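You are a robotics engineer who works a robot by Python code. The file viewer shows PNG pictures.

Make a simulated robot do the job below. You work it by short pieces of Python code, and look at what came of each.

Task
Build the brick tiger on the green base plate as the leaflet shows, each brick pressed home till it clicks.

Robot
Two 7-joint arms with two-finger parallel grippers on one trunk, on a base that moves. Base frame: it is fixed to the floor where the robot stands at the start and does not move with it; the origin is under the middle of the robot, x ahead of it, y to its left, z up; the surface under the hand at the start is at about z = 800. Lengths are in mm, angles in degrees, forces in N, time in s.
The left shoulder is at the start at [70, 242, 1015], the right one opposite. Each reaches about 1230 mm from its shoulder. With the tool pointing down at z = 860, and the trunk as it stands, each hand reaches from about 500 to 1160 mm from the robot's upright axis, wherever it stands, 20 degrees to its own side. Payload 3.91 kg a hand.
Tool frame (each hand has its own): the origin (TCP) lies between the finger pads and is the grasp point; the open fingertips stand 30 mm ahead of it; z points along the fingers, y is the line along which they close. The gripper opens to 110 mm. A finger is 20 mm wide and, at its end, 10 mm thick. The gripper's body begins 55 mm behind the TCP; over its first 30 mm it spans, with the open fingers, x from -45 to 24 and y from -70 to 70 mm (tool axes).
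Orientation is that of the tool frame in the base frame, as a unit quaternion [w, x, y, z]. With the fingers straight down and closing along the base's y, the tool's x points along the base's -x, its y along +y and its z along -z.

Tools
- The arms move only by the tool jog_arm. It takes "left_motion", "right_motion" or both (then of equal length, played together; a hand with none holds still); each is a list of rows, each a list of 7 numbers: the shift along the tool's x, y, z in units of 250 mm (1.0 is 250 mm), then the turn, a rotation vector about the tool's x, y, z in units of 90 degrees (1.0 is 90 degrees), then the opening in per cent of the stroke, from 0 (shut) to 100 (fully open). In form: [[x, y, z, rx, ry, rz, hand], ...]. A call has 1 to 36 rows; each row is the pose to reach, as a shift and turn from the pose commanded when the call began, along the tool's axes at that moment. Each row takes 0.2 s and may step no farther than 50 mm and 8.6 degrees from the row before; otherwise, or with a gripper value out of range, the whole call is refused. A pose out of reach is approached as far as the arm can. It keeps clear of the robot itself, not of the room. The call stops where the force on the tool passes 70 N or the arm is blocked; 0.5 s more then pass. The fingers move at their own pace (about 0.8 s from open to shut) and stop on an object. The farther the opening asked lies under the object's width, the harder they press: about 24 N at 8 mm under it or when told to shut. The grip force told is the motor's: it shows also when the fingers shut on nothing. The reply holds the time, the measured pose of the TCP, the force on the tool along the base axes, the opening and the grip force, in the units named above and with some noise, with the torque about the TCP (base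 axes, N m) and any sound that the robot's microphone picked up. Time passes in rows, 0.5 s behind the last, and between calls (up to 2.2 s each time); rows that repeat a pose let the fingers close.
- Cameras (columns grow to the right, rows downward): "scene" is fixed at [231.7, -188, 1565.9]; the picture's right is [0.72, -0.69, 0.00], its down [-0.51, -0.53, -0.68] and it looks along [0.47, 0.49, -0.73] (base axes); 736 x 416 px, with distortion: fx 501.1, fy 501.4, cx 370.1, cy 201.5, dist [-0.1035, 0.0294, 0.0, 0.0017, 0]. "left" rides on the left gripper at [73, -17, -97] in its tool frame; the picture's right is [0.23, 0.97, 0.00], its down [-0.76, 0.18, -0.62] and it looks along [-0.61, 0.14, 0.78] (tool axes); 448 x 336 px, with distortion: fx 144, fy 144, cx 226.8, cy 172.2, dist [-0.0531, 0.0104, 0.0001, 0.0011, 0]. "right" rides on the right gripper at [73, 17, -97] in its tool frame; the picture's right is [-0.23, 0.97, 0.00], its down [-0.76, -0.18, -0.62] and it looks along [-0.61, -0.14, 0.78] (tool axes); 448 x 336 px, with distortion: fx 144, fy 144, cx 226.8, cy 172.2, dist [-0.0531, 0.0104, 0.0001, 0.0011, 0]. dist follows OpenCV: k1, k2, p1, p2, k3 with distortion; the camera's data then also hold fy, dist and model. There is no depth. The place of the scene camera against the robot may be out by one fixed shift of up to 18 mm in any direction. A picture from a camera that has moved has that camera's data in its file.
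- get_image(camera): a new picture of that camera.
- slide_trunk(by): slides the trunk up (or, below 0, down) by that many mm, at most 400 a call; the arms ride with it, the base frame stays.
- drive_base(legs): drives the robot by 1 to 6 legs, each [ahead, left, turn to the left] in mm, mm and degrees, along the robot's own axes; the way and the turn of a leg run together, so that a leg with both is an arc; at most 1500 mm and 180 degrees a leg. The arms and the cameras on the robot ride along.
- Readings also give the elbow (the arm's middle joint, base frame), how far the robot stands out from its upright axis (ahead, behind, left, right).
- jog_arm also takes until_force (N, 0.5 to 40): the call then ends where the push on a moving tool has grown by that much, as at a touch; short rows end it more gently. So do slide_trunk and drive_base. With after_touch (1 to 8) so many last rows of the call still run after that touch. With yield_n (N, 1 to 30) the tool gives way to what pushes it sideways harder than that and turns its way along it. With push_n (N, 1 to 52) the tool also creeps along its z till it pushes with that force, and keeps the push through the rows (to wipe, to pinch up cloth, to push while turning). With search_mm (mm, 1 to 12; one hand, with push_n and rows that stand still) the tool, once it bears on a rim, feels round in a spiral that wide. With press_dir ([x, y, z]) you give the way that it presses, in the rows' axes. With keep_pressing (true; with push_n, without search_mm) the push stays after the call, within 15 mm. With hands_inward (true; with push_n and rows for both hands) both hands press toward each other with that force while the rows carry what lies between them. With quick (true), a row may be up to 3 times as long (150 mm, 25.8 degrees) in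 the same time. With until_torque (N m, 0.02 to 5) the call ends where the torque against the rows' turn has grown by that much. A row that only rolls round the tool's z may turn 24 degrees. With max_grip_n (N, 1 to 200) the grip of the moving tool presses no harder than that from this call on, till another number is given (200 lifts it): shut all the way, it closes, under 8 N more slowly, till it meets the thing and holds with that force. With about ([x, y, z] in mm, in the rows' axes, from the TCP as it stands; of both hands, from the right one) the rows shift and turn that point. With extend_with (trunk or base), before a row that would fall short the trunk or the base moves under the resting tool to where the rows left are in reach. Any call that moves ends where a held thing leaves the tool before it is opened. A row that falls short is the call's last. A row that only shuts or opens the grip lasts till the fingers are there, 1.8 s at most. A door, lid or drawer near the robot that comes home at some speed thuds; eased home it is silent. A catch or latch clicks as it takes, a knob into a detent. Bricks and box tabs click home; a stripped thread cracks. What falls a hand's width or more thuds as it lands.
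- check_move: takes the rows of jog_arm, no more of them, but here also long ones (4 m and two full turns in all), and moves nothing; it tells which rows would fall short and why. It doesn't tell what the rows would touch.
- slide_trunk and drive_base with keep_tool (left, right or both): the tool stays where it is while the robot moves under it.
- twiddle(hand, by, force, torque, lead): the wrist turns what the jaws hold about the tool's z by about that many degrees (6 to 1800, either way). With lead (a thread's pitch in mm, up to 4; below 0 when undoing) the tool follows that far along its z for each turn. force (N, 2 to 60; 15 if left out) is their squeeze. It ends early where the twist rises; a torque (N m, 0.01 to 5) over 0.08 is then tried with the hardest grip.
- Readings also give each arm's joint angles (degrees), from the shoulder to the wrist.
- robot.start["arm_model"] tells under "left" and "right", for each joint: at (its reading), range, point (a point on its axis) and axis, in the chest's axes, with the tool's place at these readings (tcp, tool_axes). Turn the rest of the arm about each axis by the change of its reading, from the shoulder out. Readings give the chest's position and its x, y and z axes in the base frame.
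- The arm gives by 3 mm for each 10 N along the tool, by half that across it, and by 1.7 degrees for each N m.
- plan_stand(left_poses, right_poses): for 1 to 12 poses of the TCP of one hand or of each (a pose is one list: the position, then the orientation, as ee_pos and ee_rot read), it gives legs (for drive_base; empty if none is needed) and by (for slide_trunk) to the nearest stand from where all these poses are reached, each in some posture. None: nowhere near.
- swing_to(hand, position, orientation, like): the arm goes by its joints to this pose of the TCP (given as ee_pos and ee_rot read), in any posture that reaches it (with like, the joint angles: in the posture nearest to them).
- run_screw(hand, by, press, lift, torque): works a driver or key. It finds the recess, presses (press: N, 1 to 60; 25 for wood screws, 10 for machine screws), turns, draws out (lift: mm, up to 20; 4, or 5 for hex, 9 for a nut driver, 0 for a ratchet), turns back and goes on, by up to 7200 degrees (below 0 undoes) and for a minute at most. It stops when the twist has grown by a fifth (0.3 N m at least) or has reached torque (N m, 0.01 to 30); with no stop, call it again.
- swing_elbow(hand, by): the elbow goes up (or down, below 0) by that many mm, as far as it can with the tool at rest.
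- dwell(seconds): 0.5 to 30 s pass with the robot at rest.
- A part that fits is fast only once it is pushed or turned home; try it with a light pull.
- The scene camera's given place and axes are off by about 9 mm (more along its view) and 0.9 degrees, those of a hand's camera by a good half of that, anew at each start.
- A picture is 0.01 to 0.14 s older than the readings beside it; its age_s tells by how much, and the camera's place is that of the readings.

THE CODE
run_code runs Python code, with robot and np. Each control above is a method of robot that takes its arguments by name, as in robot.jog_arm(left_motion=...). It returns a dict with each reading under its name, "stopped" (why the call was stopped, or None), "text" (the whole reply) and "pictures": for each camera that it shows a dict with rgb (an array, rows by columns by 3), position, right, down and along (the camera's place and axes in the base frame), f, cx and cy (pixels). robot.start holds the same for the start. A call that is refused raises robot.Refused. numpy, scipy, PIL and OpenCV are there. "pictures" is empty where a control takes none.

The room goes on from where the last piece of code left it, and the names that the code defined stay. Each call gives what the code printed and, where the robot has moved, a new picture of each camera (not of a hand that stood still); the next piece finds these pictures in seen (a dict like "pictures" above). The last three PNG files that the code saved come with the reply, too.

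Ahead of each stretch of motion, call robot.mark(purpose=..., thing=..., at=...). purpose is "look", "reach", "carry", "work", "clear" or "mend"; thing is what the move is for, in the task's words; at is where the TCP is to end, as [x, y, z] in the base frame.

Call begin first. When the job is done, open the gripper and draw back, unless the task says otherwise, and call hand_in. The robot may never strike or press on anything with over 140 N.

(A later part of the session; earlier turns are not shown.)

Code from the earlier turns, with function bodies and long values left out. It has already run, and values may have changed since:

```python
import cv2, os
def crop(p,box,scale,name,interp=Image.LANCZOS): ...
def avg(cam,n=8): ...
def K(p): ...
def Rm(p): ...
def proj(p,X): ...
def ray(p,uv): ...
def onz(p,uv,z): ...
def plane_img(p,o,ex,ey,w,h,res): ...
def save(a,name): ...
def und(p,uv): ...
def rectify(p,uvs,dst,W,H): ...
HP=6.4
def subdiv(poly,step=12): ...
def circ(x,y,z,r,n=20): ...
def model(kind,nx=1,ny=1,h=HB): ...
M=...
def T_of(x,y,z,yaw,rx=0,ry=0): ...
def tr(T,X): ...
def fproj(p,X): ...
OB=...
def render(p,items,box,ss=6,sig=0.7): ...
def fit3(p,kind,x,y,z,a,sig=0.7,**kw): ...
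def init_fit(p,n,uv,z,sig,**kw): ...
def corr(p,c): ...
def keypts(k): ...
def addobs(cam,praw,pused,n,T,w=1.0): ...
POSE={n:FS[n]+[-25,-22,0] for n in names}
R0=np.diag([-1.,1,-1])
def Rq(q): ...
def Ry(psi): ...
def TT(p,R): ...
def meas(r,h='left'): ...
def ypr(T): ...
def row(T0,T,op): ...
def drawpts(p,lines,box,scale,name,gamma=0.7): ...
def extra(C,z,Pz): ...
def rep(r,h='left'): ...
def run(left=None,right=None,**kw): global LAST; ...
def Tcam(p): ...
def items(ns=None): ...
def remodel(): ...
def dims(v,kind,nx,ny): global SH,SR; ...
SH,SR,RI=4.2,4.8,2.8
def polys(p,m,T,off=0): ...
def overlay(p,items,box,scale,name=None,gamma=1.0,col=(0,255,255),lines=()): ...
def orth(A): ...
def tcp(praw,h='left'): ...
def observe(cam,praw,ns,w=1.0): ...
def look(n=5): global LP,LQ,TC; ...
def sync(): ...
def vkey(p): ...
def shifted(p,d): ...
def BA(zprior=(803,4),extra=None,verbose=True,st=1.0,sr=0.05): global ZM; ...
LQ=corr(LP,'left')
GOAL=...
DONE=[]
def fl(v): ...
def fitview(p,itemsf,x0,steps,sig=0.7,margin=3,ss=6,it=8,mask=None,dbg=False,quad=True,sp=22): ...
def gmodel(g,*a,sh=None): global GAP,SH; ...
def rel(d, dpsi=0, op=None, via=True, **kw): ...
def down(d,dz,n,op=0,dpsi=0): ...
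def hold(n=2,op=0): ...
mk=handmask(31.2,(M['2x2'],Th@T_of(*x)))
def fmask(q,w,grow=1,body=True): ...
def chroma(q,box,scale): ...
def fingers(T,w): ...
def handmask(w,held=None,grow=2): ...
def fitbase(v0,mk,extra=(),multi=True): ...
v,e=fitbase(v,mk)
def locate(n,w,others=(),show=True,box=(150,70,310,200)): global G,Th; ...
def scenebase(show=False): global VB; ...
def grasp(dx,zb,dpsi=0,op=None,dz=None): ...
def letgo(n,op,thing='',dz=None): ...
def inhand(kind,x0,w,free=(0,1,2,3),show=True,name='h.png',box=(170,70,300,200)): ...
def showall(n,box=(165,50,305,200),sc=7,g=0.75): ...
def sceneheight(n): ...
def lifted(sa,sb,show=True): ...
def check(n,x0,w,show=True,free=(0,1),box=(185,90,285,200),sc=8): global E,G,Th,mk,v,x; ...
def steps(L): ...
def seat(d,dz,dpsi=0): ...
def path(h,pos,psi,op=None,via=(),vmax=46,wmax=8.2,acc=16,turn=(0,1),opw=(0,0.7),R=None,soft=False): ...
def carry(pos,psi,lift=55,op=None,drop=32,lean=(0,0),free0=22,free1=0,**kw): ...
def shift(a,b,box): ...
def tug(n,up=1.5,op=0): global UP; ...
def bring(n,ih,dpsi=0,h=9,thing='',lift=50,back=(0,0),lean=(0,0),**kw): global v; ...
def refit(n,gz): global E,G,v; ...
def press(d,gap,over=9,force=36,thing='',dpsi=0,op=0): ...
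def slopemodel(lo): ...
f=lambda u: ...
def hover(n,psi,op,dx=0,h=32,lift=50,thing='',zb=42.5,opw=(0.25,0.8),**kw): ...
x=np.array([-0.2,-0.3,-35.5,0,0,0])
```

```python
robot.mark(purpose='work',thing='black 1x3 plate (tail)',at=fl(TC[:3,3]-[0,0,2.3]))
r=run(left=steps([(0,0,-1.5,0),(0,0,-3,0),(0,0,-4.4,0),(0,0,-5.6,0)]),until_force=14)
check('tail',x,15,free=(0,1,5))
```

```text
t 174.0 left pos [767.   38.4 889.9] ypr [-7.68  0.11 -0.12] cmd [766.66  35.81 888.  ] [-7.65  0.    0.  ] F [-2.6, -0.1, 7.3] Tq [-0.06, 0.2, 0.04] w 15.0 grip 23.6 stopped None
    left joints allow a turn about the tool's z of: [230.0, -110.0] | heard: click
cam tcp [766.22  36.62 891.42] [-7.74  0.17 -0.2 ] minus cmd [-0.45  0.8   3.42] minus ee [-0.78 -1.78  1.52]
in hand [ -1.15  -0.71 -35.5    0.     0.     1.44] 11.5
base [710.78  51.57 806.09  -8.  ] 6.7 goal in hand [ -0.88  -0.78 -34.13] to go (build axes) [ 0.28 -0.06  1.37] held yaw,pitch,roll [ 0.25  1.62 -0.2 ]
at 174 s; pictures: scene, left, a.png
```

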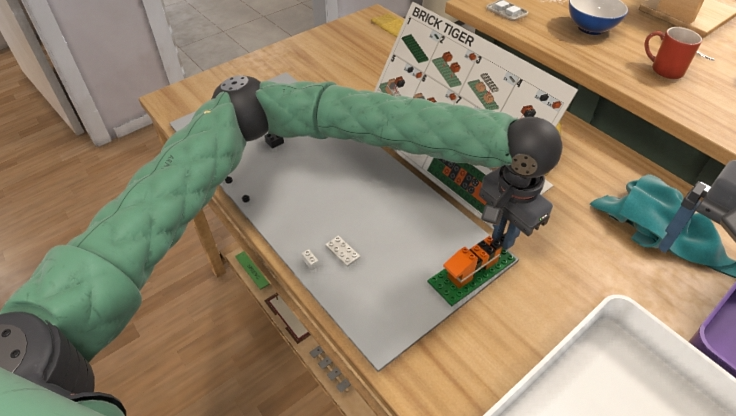

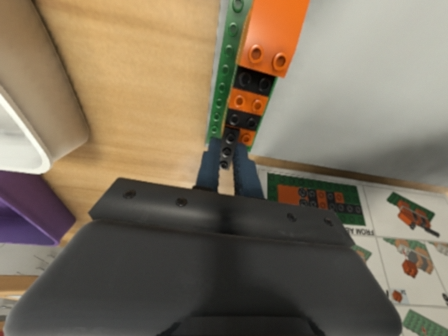

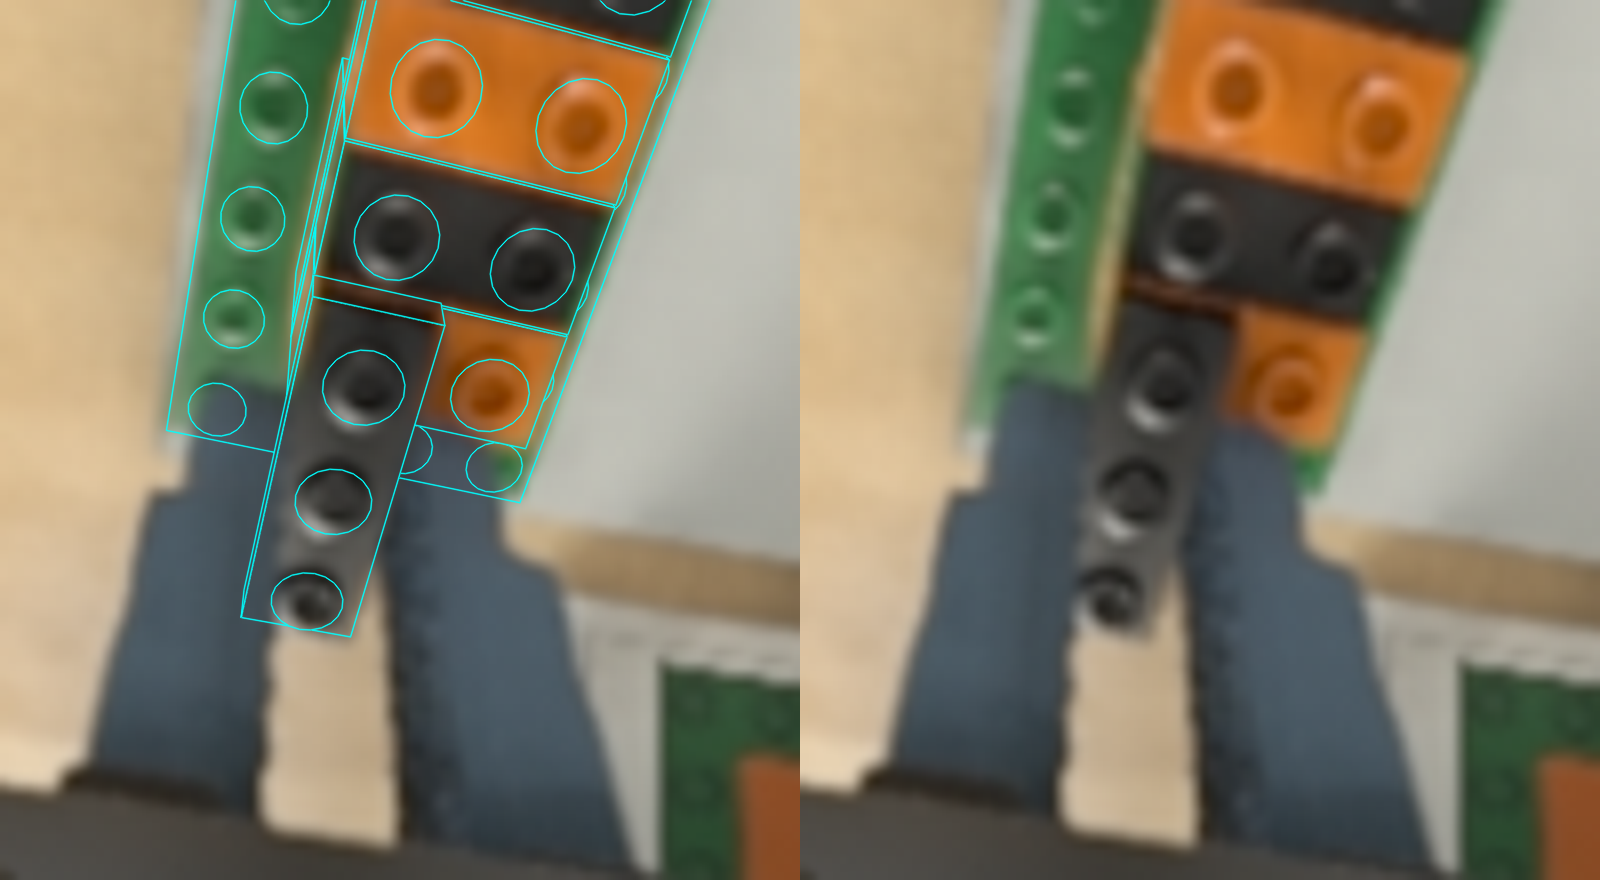

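```python
DONE.append('tail')
robot.mark(purpose='clear',thing='black 1x3 plate (tail)',at=fl(TC[:3,3]))
r=run(left=steps([(-0.2,0,1.6,0),(-0.3,0,2.7,0),(-0.3,0,2.7,30)]))
OFF=np.array([-0.7,1.2,-0.2]); POSE['e1']=np.array([519,483.3,0]); POSE['e2']=np.array([523.8,555,0])
r=hover('e1',-55,30,dx=0,h=18,thing='black round plate (first eye)',lift=42,zb=36)
u=locate('e1',30,box=(190,100,270,180))
overlay(LQ,[],(205,115,255,165),16,'b.png',0.55)
scenebase(True); sceneheight('tail')
```

```text
t 174.9 left pos [765.3  38.2 890.8] ypr [-7.68  0.11 -0.12] cmd [766.37  35.85 890.7 ] [-7.65  0.    0.  ] F [0.3, -0.9, 1.6] Tq [0.01, 0.0, -0.01] w 29.7 grip 0.0 stopped None
    left joints allow a turn about the tool's z of: [230.0, -110.0]
t 180.1 left pos [517.9 484.7 859.4] ypr [-55.03  -0.    -0.26] cmd [519.7 482.1 858.3] [-55.   0.   0.] F [0.4, -0.2, -0.6] Tq [-0.02, -0.01, -0.02] w 29.8 grip 0.0 stopped None
    left joints allow a turn about the tool's z of: [150.0, -180.0]
cam tcp [519.11 483.55 859.6 ] [-54.99   0.09  -0.26] minus cmd [-0.59  1.45  1.3 ] minus ee [ 1.21 -1.15  0.2 ]
e1 [517.61 484.97   0.  ] 6.5 zm 806.07 in hand frame [ -1.94  -0.17 -53.54] 54.99
scene base [711.47  53.66  -7.01] 8.0
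scene height of tail [711.52  53.64  -6.91  -1.36] 7.8
at 180 s; pictures: scene, left, a.png, b.png, s.png
```

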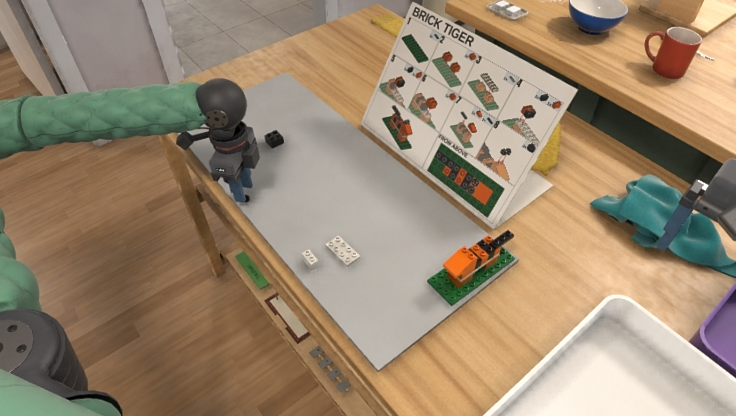

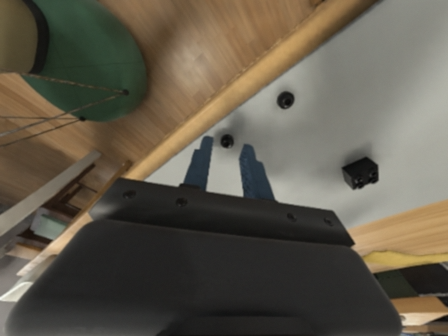

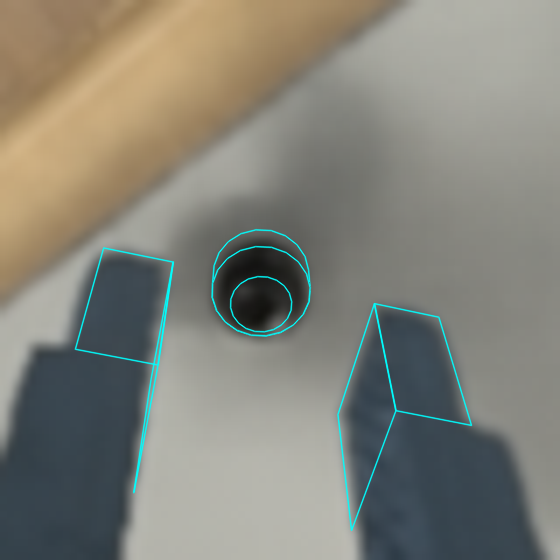

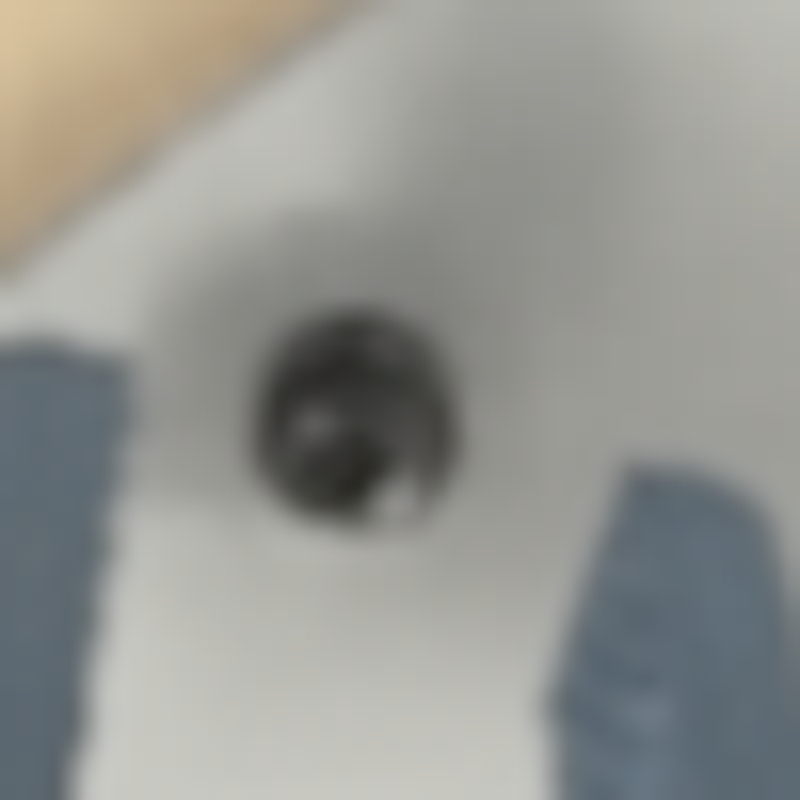

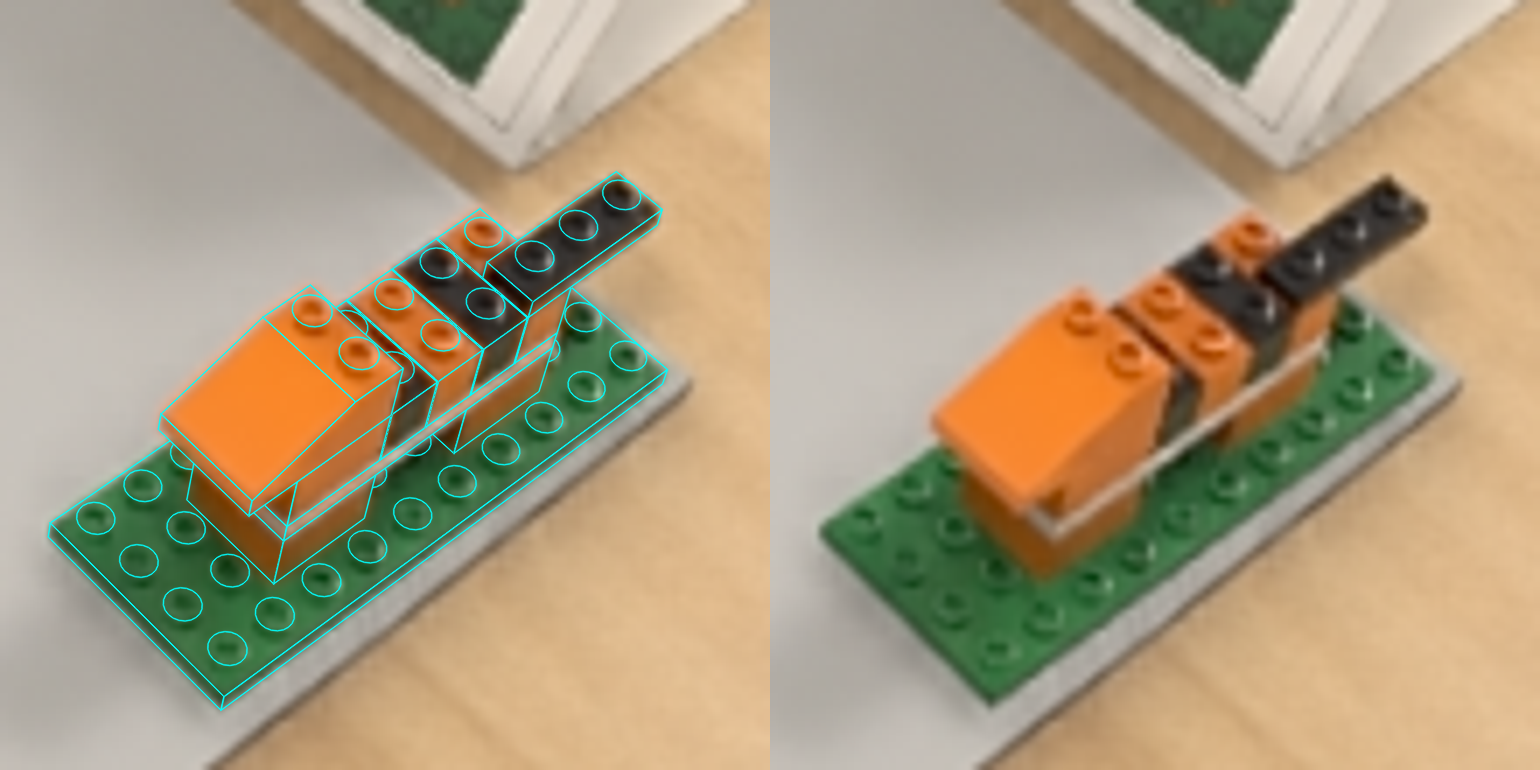

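```python
_polys=polys
def polys(p,m,T,off=0):
    if m['kind']=='disc':
        r_=m['a']; U=fproj(p,tr(T,np.r_[circ(0,0,0,r_,32),circ(0,0,HP,r_,32),circ(0,0,HP+SH,SR-(7.85-r_))]))
        return [(cv2.convexHull(U.astype(np.float32))[:,0].astype(float),1+off)]
    return _polys(p,m,T,off)
def disc(r_): return dict(kind='disc',a=r_,b=r_,h=HP,F=[],C=[])
def fiteye(x0,w,z):
    hm=handmask(w,None,1); Th=TC@TT((0,0,0),R0)
    u,e=fitview(LQ,lambda u:[(disc(u[2]),Th@T_of(u[0],u[1],z,0))],[x0[0],x0[1],7.4],[.25,.25,.2],0.8,mask=hm,it=20,margin=3,ss=8,sp=9)
    print('eye',u,round(e,1)); return u
u=fiteye((-1,0),30,G[2,3]); G[:2,3]=u[:2]
r=grasp(0.3,36.0)
look(); u=fiteye((0,0),15,-36); Th=TC@TT((0,0,0),R0)
save(np.hstack([overlay(LQ,[(M['eye'],Th@T_of(u[0],-0.3,-36,0))],(205,125,255,175),14,None,0.55,lines=fingers(TC,15)),overlay(LQ,[],(205,125,255,175),14,None,0.55)]),'a.png')
```

```text
eye [-1.03 -0.17  7.29] 4.8
t 181.7 left pos [518.4 485.7 840.1] ypr [-55.03   0.04  -0.41] cmd [518.8  483.09 840.76] [-55.   0.   0.] F [-0.2, -0.1, 0.0] Tq [0.01, -0.02, 0.01] w 14.9 grip 24.2 stopped None
    left joints allow a turn about the tool's z of: [150.0, -180.0]
cam tcp [518.71 484.32 841.27] [-55.02   0.05  -0.21] minus cmd [-0.09  1.23  0.51] minus ee [ 0.31 -1.38  1.17]
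eye [-0.28 -1.25  7.15] 4.6
at 182 s; pictures: scene, left, a.png
```

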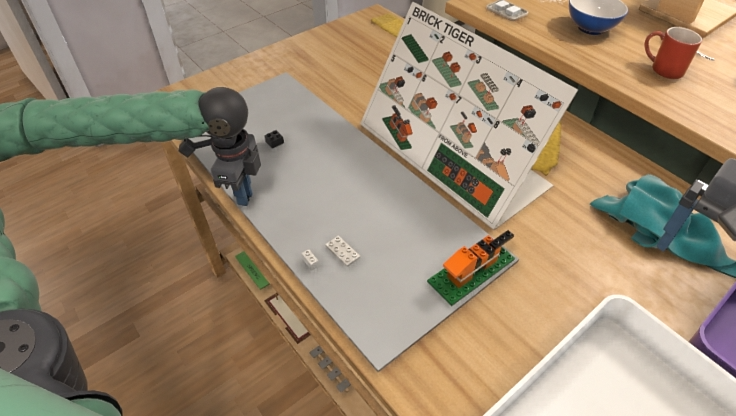

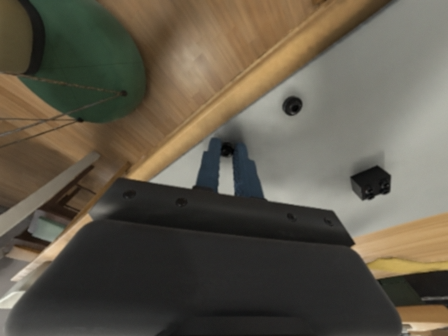

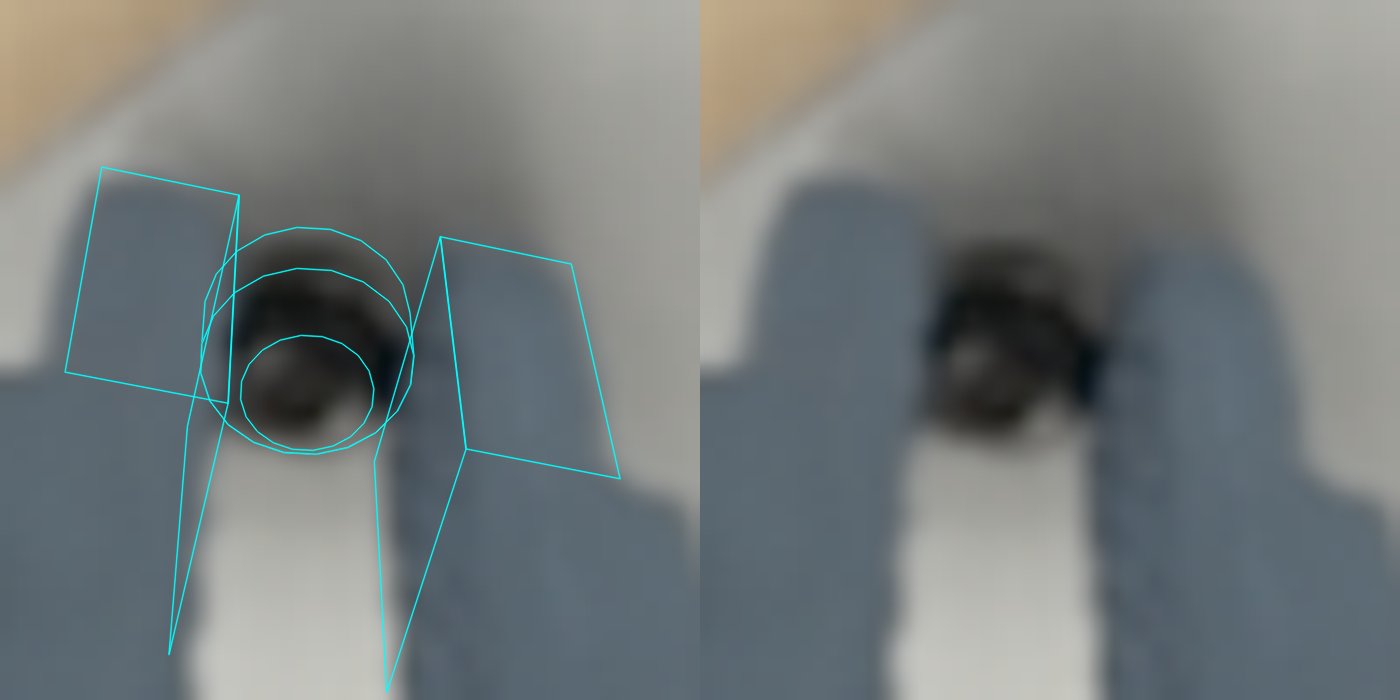

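```python
x=np.array([-0.3,-0.4,-35.6,0,0,0]); OFF=np.array([0.3,1.8,0.3])
r=bring('e1',x,dpsi=-90,h=7.5,thing='black round plate (first eye)',lift=60,drop=18,free1=16)
def checkeye(n):
    global Th,x,v,mk,G,E
    look(); Th=TC@TT((0,0,0),R0); u=fiteye(x[:2],15,x[2])
    mk=handmask(15,(M['eye'],Th@T_of(*x))); v,e=fitbase(v,mk,DONE)
    G=np.linalg.inv(Th)@T_of(*v)@T_of(*GOAL[n]); E=np.array(GOAL[n][:3])-(np.linalg.inv(T_of(*v))@Th@T_of(*x))[:3,3]
    print('base',v,round(e,1),'goal in hand',G[:3,3],'to go (build axes)',E)
    its=[(M['base'],T_of(*v))]+[(M[OB[k][0]],T_of(*v)@T_of(*GOAL[k])) for k in DONE]+[(M['eye'],Th@T_of(*x))]; box=(165,85,340,185)
    save(np.vstack([overlay(LQ,its,box,7,None,.7),overlay(LQ,[],box,7,None,.7)]),'a.png')
checkeye('e1')
```

```text
t 186.9 left pos [685.4  46.6 918.5] ypr [-96.49  -0.08   0.09] cmd [686.29  46.33 918.8 ] [-97.06   0.     0.  ] F [-1.1, 0.6, -0.5] Tq [0.05, -0.02, -0.03] w 14.9 grip 24.3 stopped None
    left joints allow a turn about the tool's z of: [150.0, -190.0]
cam tcp [685.6   47.67 918.67] [-96.7   -0.13   0.03] minus cmd [-0.69  1.34 -0.13] minus ee [0.2  1.07 0.17]
eye [-0.32 -0.67  6.95] 5.4
base [710.37  54.44 804.88  -6.9 ] 7.3 goal in hand [ -1.8   -0.24 -43.39] to go (build axes) [ 0.16  1.48 -7.79]
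at 187 s; pictures: scene, left, a.png
```

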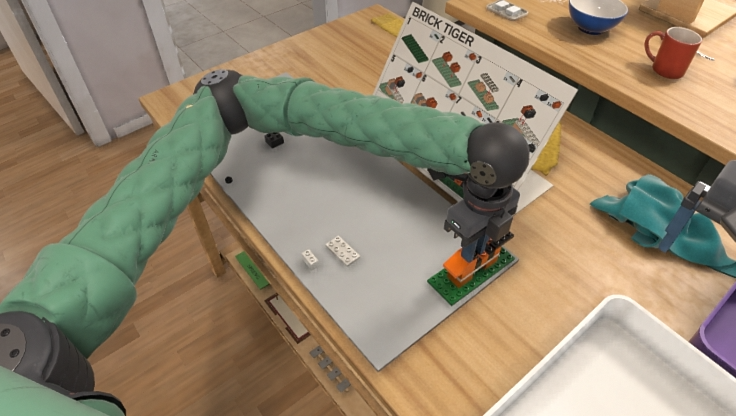

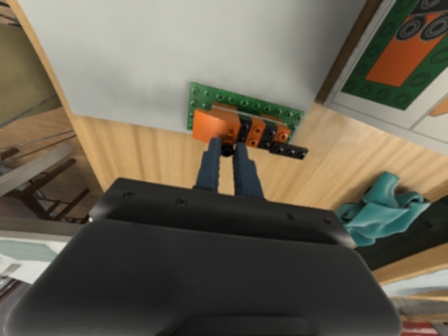

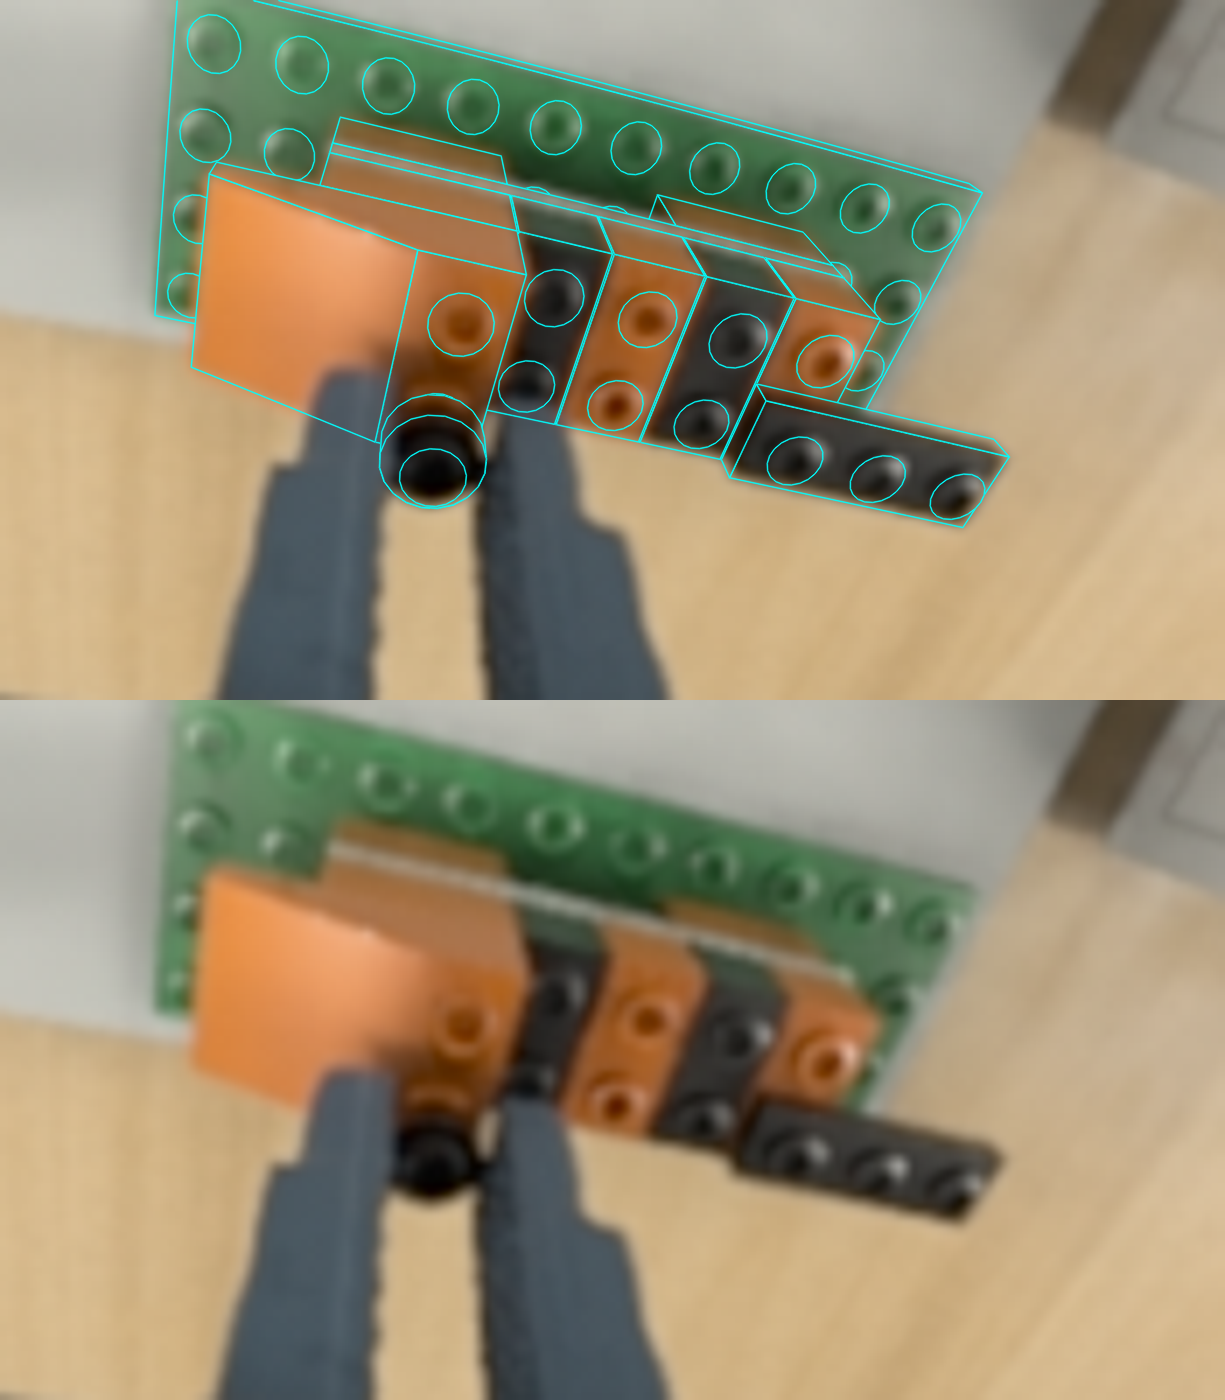

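```python
r=seat((0.1,0.7),-2.8)
checkeye('e1')
```

```text
t 187.8 left pos [686.   49.6 915.4] ypr [-96.49  -0.08   0.09] cmd [686.48  47.01 916.  ] [-97.06   0.     0.  ] F [1.1, -0.4, 0.5] Tq [0.0, -0.06, 0.0] w 14.9 grip 24.0 stopped None
    left joints allow a turn about the tool's z of: [150.0, -190.0]
cam tcp [685.99  48.15 915.65] [-96.67  -0.02   0.11] minus cmd [-0.49  1.14 -0.35] minus ee [-0.01 -1.45  0.25]
eye [ 0.05 -0.63  6.58] 5.4
base [710.77  54.13 804.98  -6.98] 7.2 goal in hand [ -0.96  -0.2  -40.27] to go (build axes) [ 0.21  0.66 -4.67]
at 188 s; pictures: scene, a.png
```

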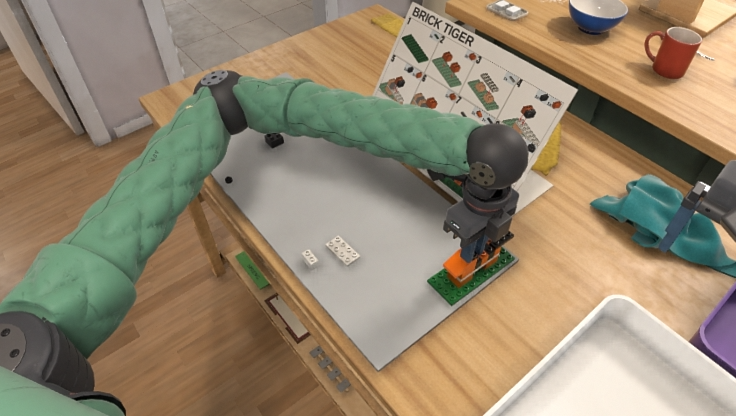

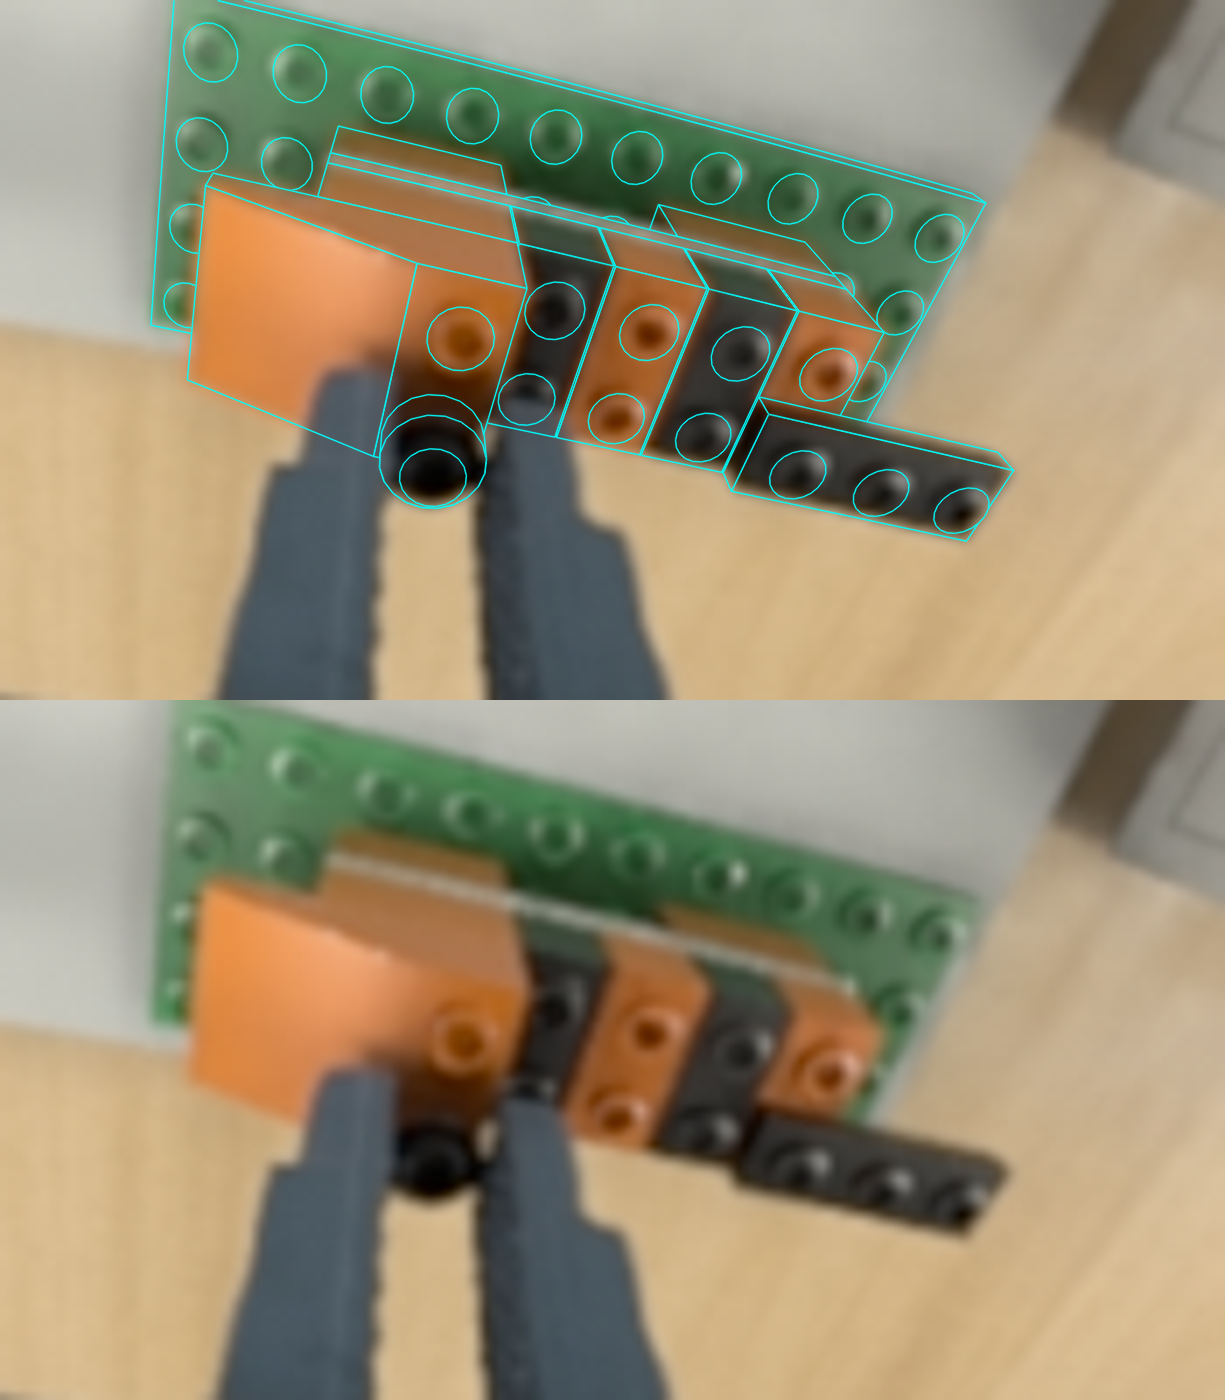

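```python
r=run(left=steps([(0.2,0.35,-0.1,0),(0.3,0.5,-0.5,0),(0.3,0.5,-1.5,0),(0.3,0.5,-2.7,0)]))
checkeye('e1')
```

```text
t 188.8 left pos [686.5  49.6 913.7] ypr [-96.49  -0.08   0.09] cmd [686.83  47.47 913.3 ] [-97.06   0.     0.  ] F [-0.6, 0.6, 0.7] Tq [0.0, 0.01, -0.04] w 14.9 grip 24.3 stopped None
    left joints allow a turn about the tool's z of: [150.0, -190.0]
cam tcp [686.7   48.43 915.34] [-96.72  -0.04  -0.02] minus cmd [-0.13  0.96  2.04] minus ee [ 0.2  -1.17  1.64]
eye [-0.   -0.65  6.62] 5.1
base [710.79  53.44 805.54  -6.95] 7.1 goal in hand [  0.08  -0.68 -39.4 ] to go (build axes) [-0.28 -0.39 -3.8 ]
at 189 s; pictures: scene, a.png
```

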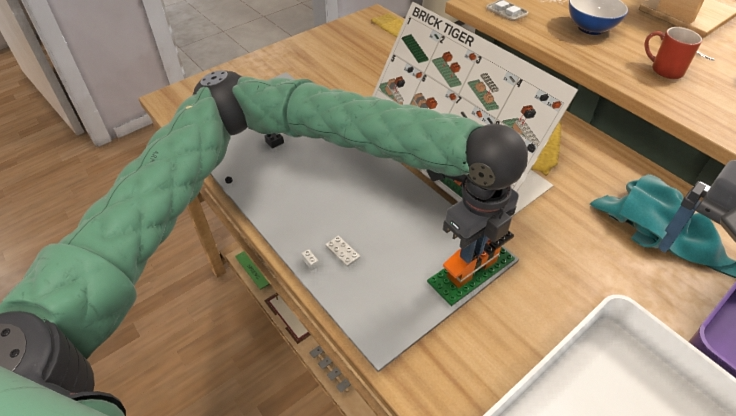

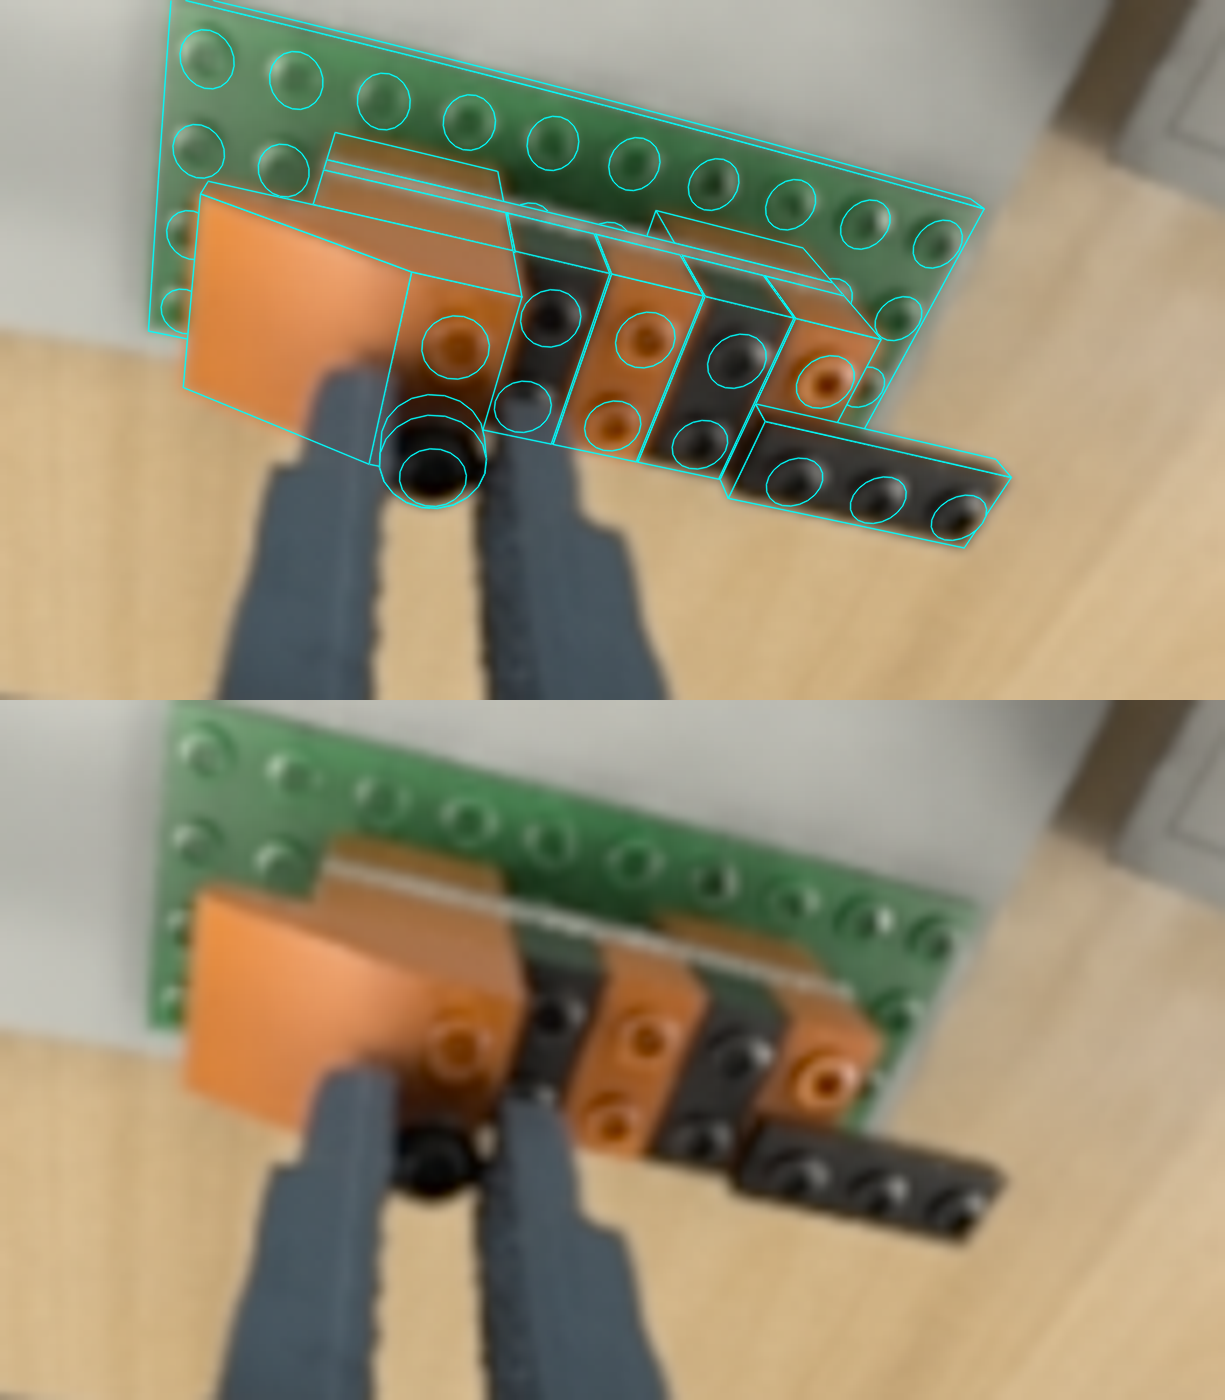

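```python
robot.mark(purpose='work',thing='black round plate (first eye)',at=fl(TC[:3,3]-[0,0,3.8]))
r=run(left=steps([(0,-0.2,-0.6,0),(0,-0.25,-1.5,0),(0,-0.25,-2.4,0)]))
checkeye('e1')
```

```text
t 189.6 left pos [687.   50.4 912.6] ypr [-96.49  -0.08   0.09] cmd [686.8   47.22 910.9 ] [-97.06   0.     0.  ] F [-1.8, 1.4, 3.7] Tq [0.0, 0.01, -0.01] w 14.9 grip 23.6 stopped None
    left joints allow a turn about the tool's z of: [150.0, -190.0]
cam tcp [687.31  48.34 913.15] [-96.72  -0.02   0.1 ] minus cmd [0.51 1.12 2.25] minus ee [ 0.31 -2.06  0.55]
eye [-1.59 -1.52  8.33] 5.8
base [711.46  53.51 805.65  -6.96] 7.4 goal in hand [ -0.06  -0.72 -37.1 ] to go (build axes) [-0.31 -0.24 -1.5 ]
at 190 s; pictures: scene, a.png
```

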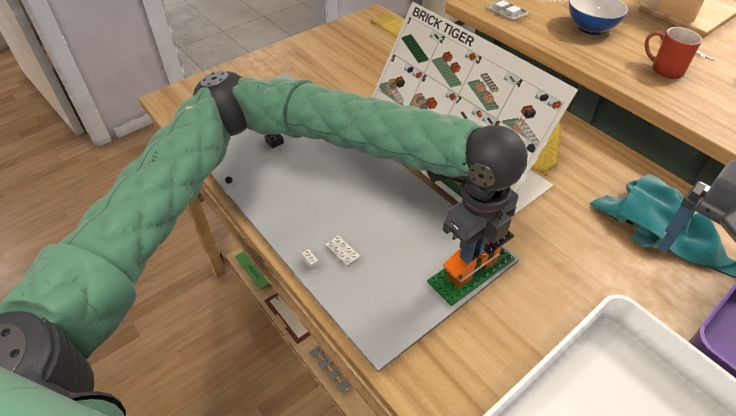

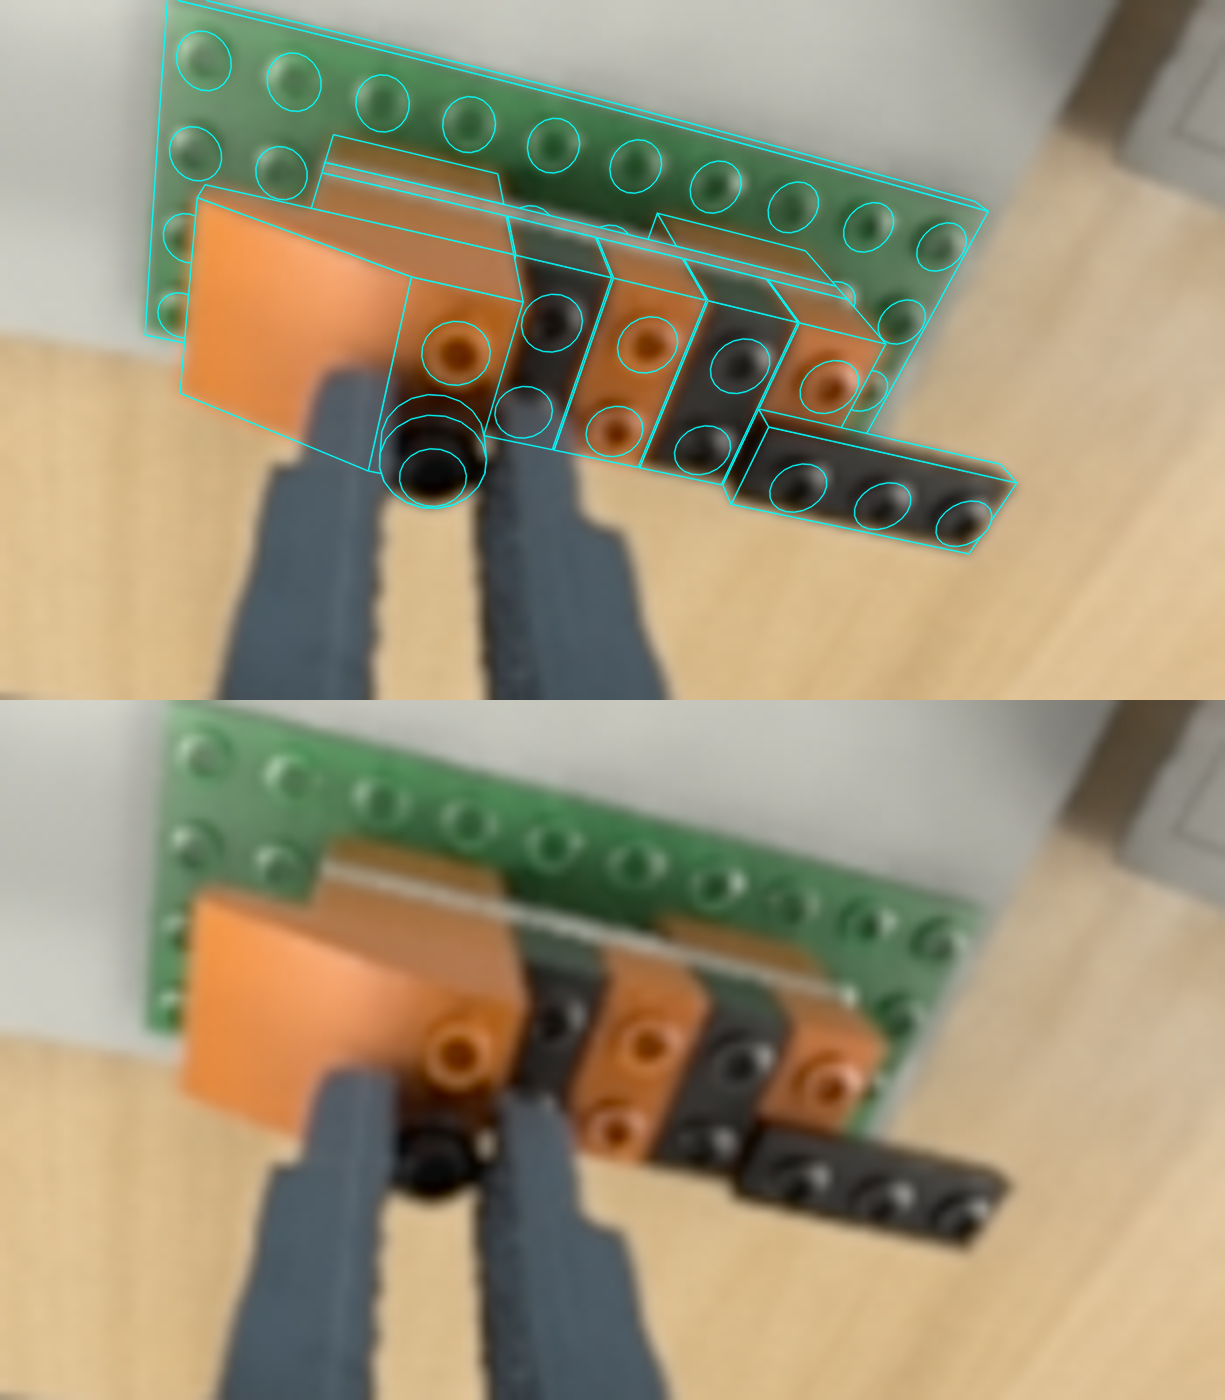

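```python
r=run(left=steps([(0,0,-1.6,0),(0,0,-3.2,0),(0,0,-4.5,0)]),until_force=16)
checkeye('e1')
if 'click' in r['text']: ok=tug('e1',up=1.3); print(ok)
```

```text
t 190.4 left pos [686.4  50.3 910.2] ypr [-96.49  -0.15   0.17] cmd [686.8   47.22 906.4 ] [-97.06   0.     0.  ] F [1.2, -1.9, 10.3] Tq [-0.05, 0.01, 0.02] w 14.9 grip 23.9 stopped None
    left joints allow a turn about the tool's z of: [150.0, -190.0] | heard: click
cam tcp [687.01  49.55 911.03] [-96.71  -0.06   0.16] minus cmd [0.2  2.33 4.63] minus ee [ 0.61 -0.75  0.83]
eye [-1.27 -1.26  7.95] 5.2
base [711.31  54.6  804.57  -7.06] 7.0 goal in hand [ -0.04  -0.6  -36.05] to go (build axes) [-0.19 -0.26 -0.45]
t 191.5 left pos [685.5  48.2 912.2] ypr [-96.73  -0.15   0.17] cmd [686.98  46.93 912.63] [-97.06   0.     0.  ] F [-0.3, 0.0, -1.1] Tq [0.0, 0.01, -0.02] w 14.9 grip 24.6 stopped None
    left joints allow a turn about the tool's z of: [150.0, -190.0]
cam tcp [686.33  47.19 911.55] [-96.73  -0.11   0.02] minus cmd [-0.65  0.26 -1.08] minus ee [ 0.83 -1.01 -0.65]
hand rose 1.3 build shift in picture px [-0.06  0.02]
True
at 191 s; pictures: scene, a.png
```

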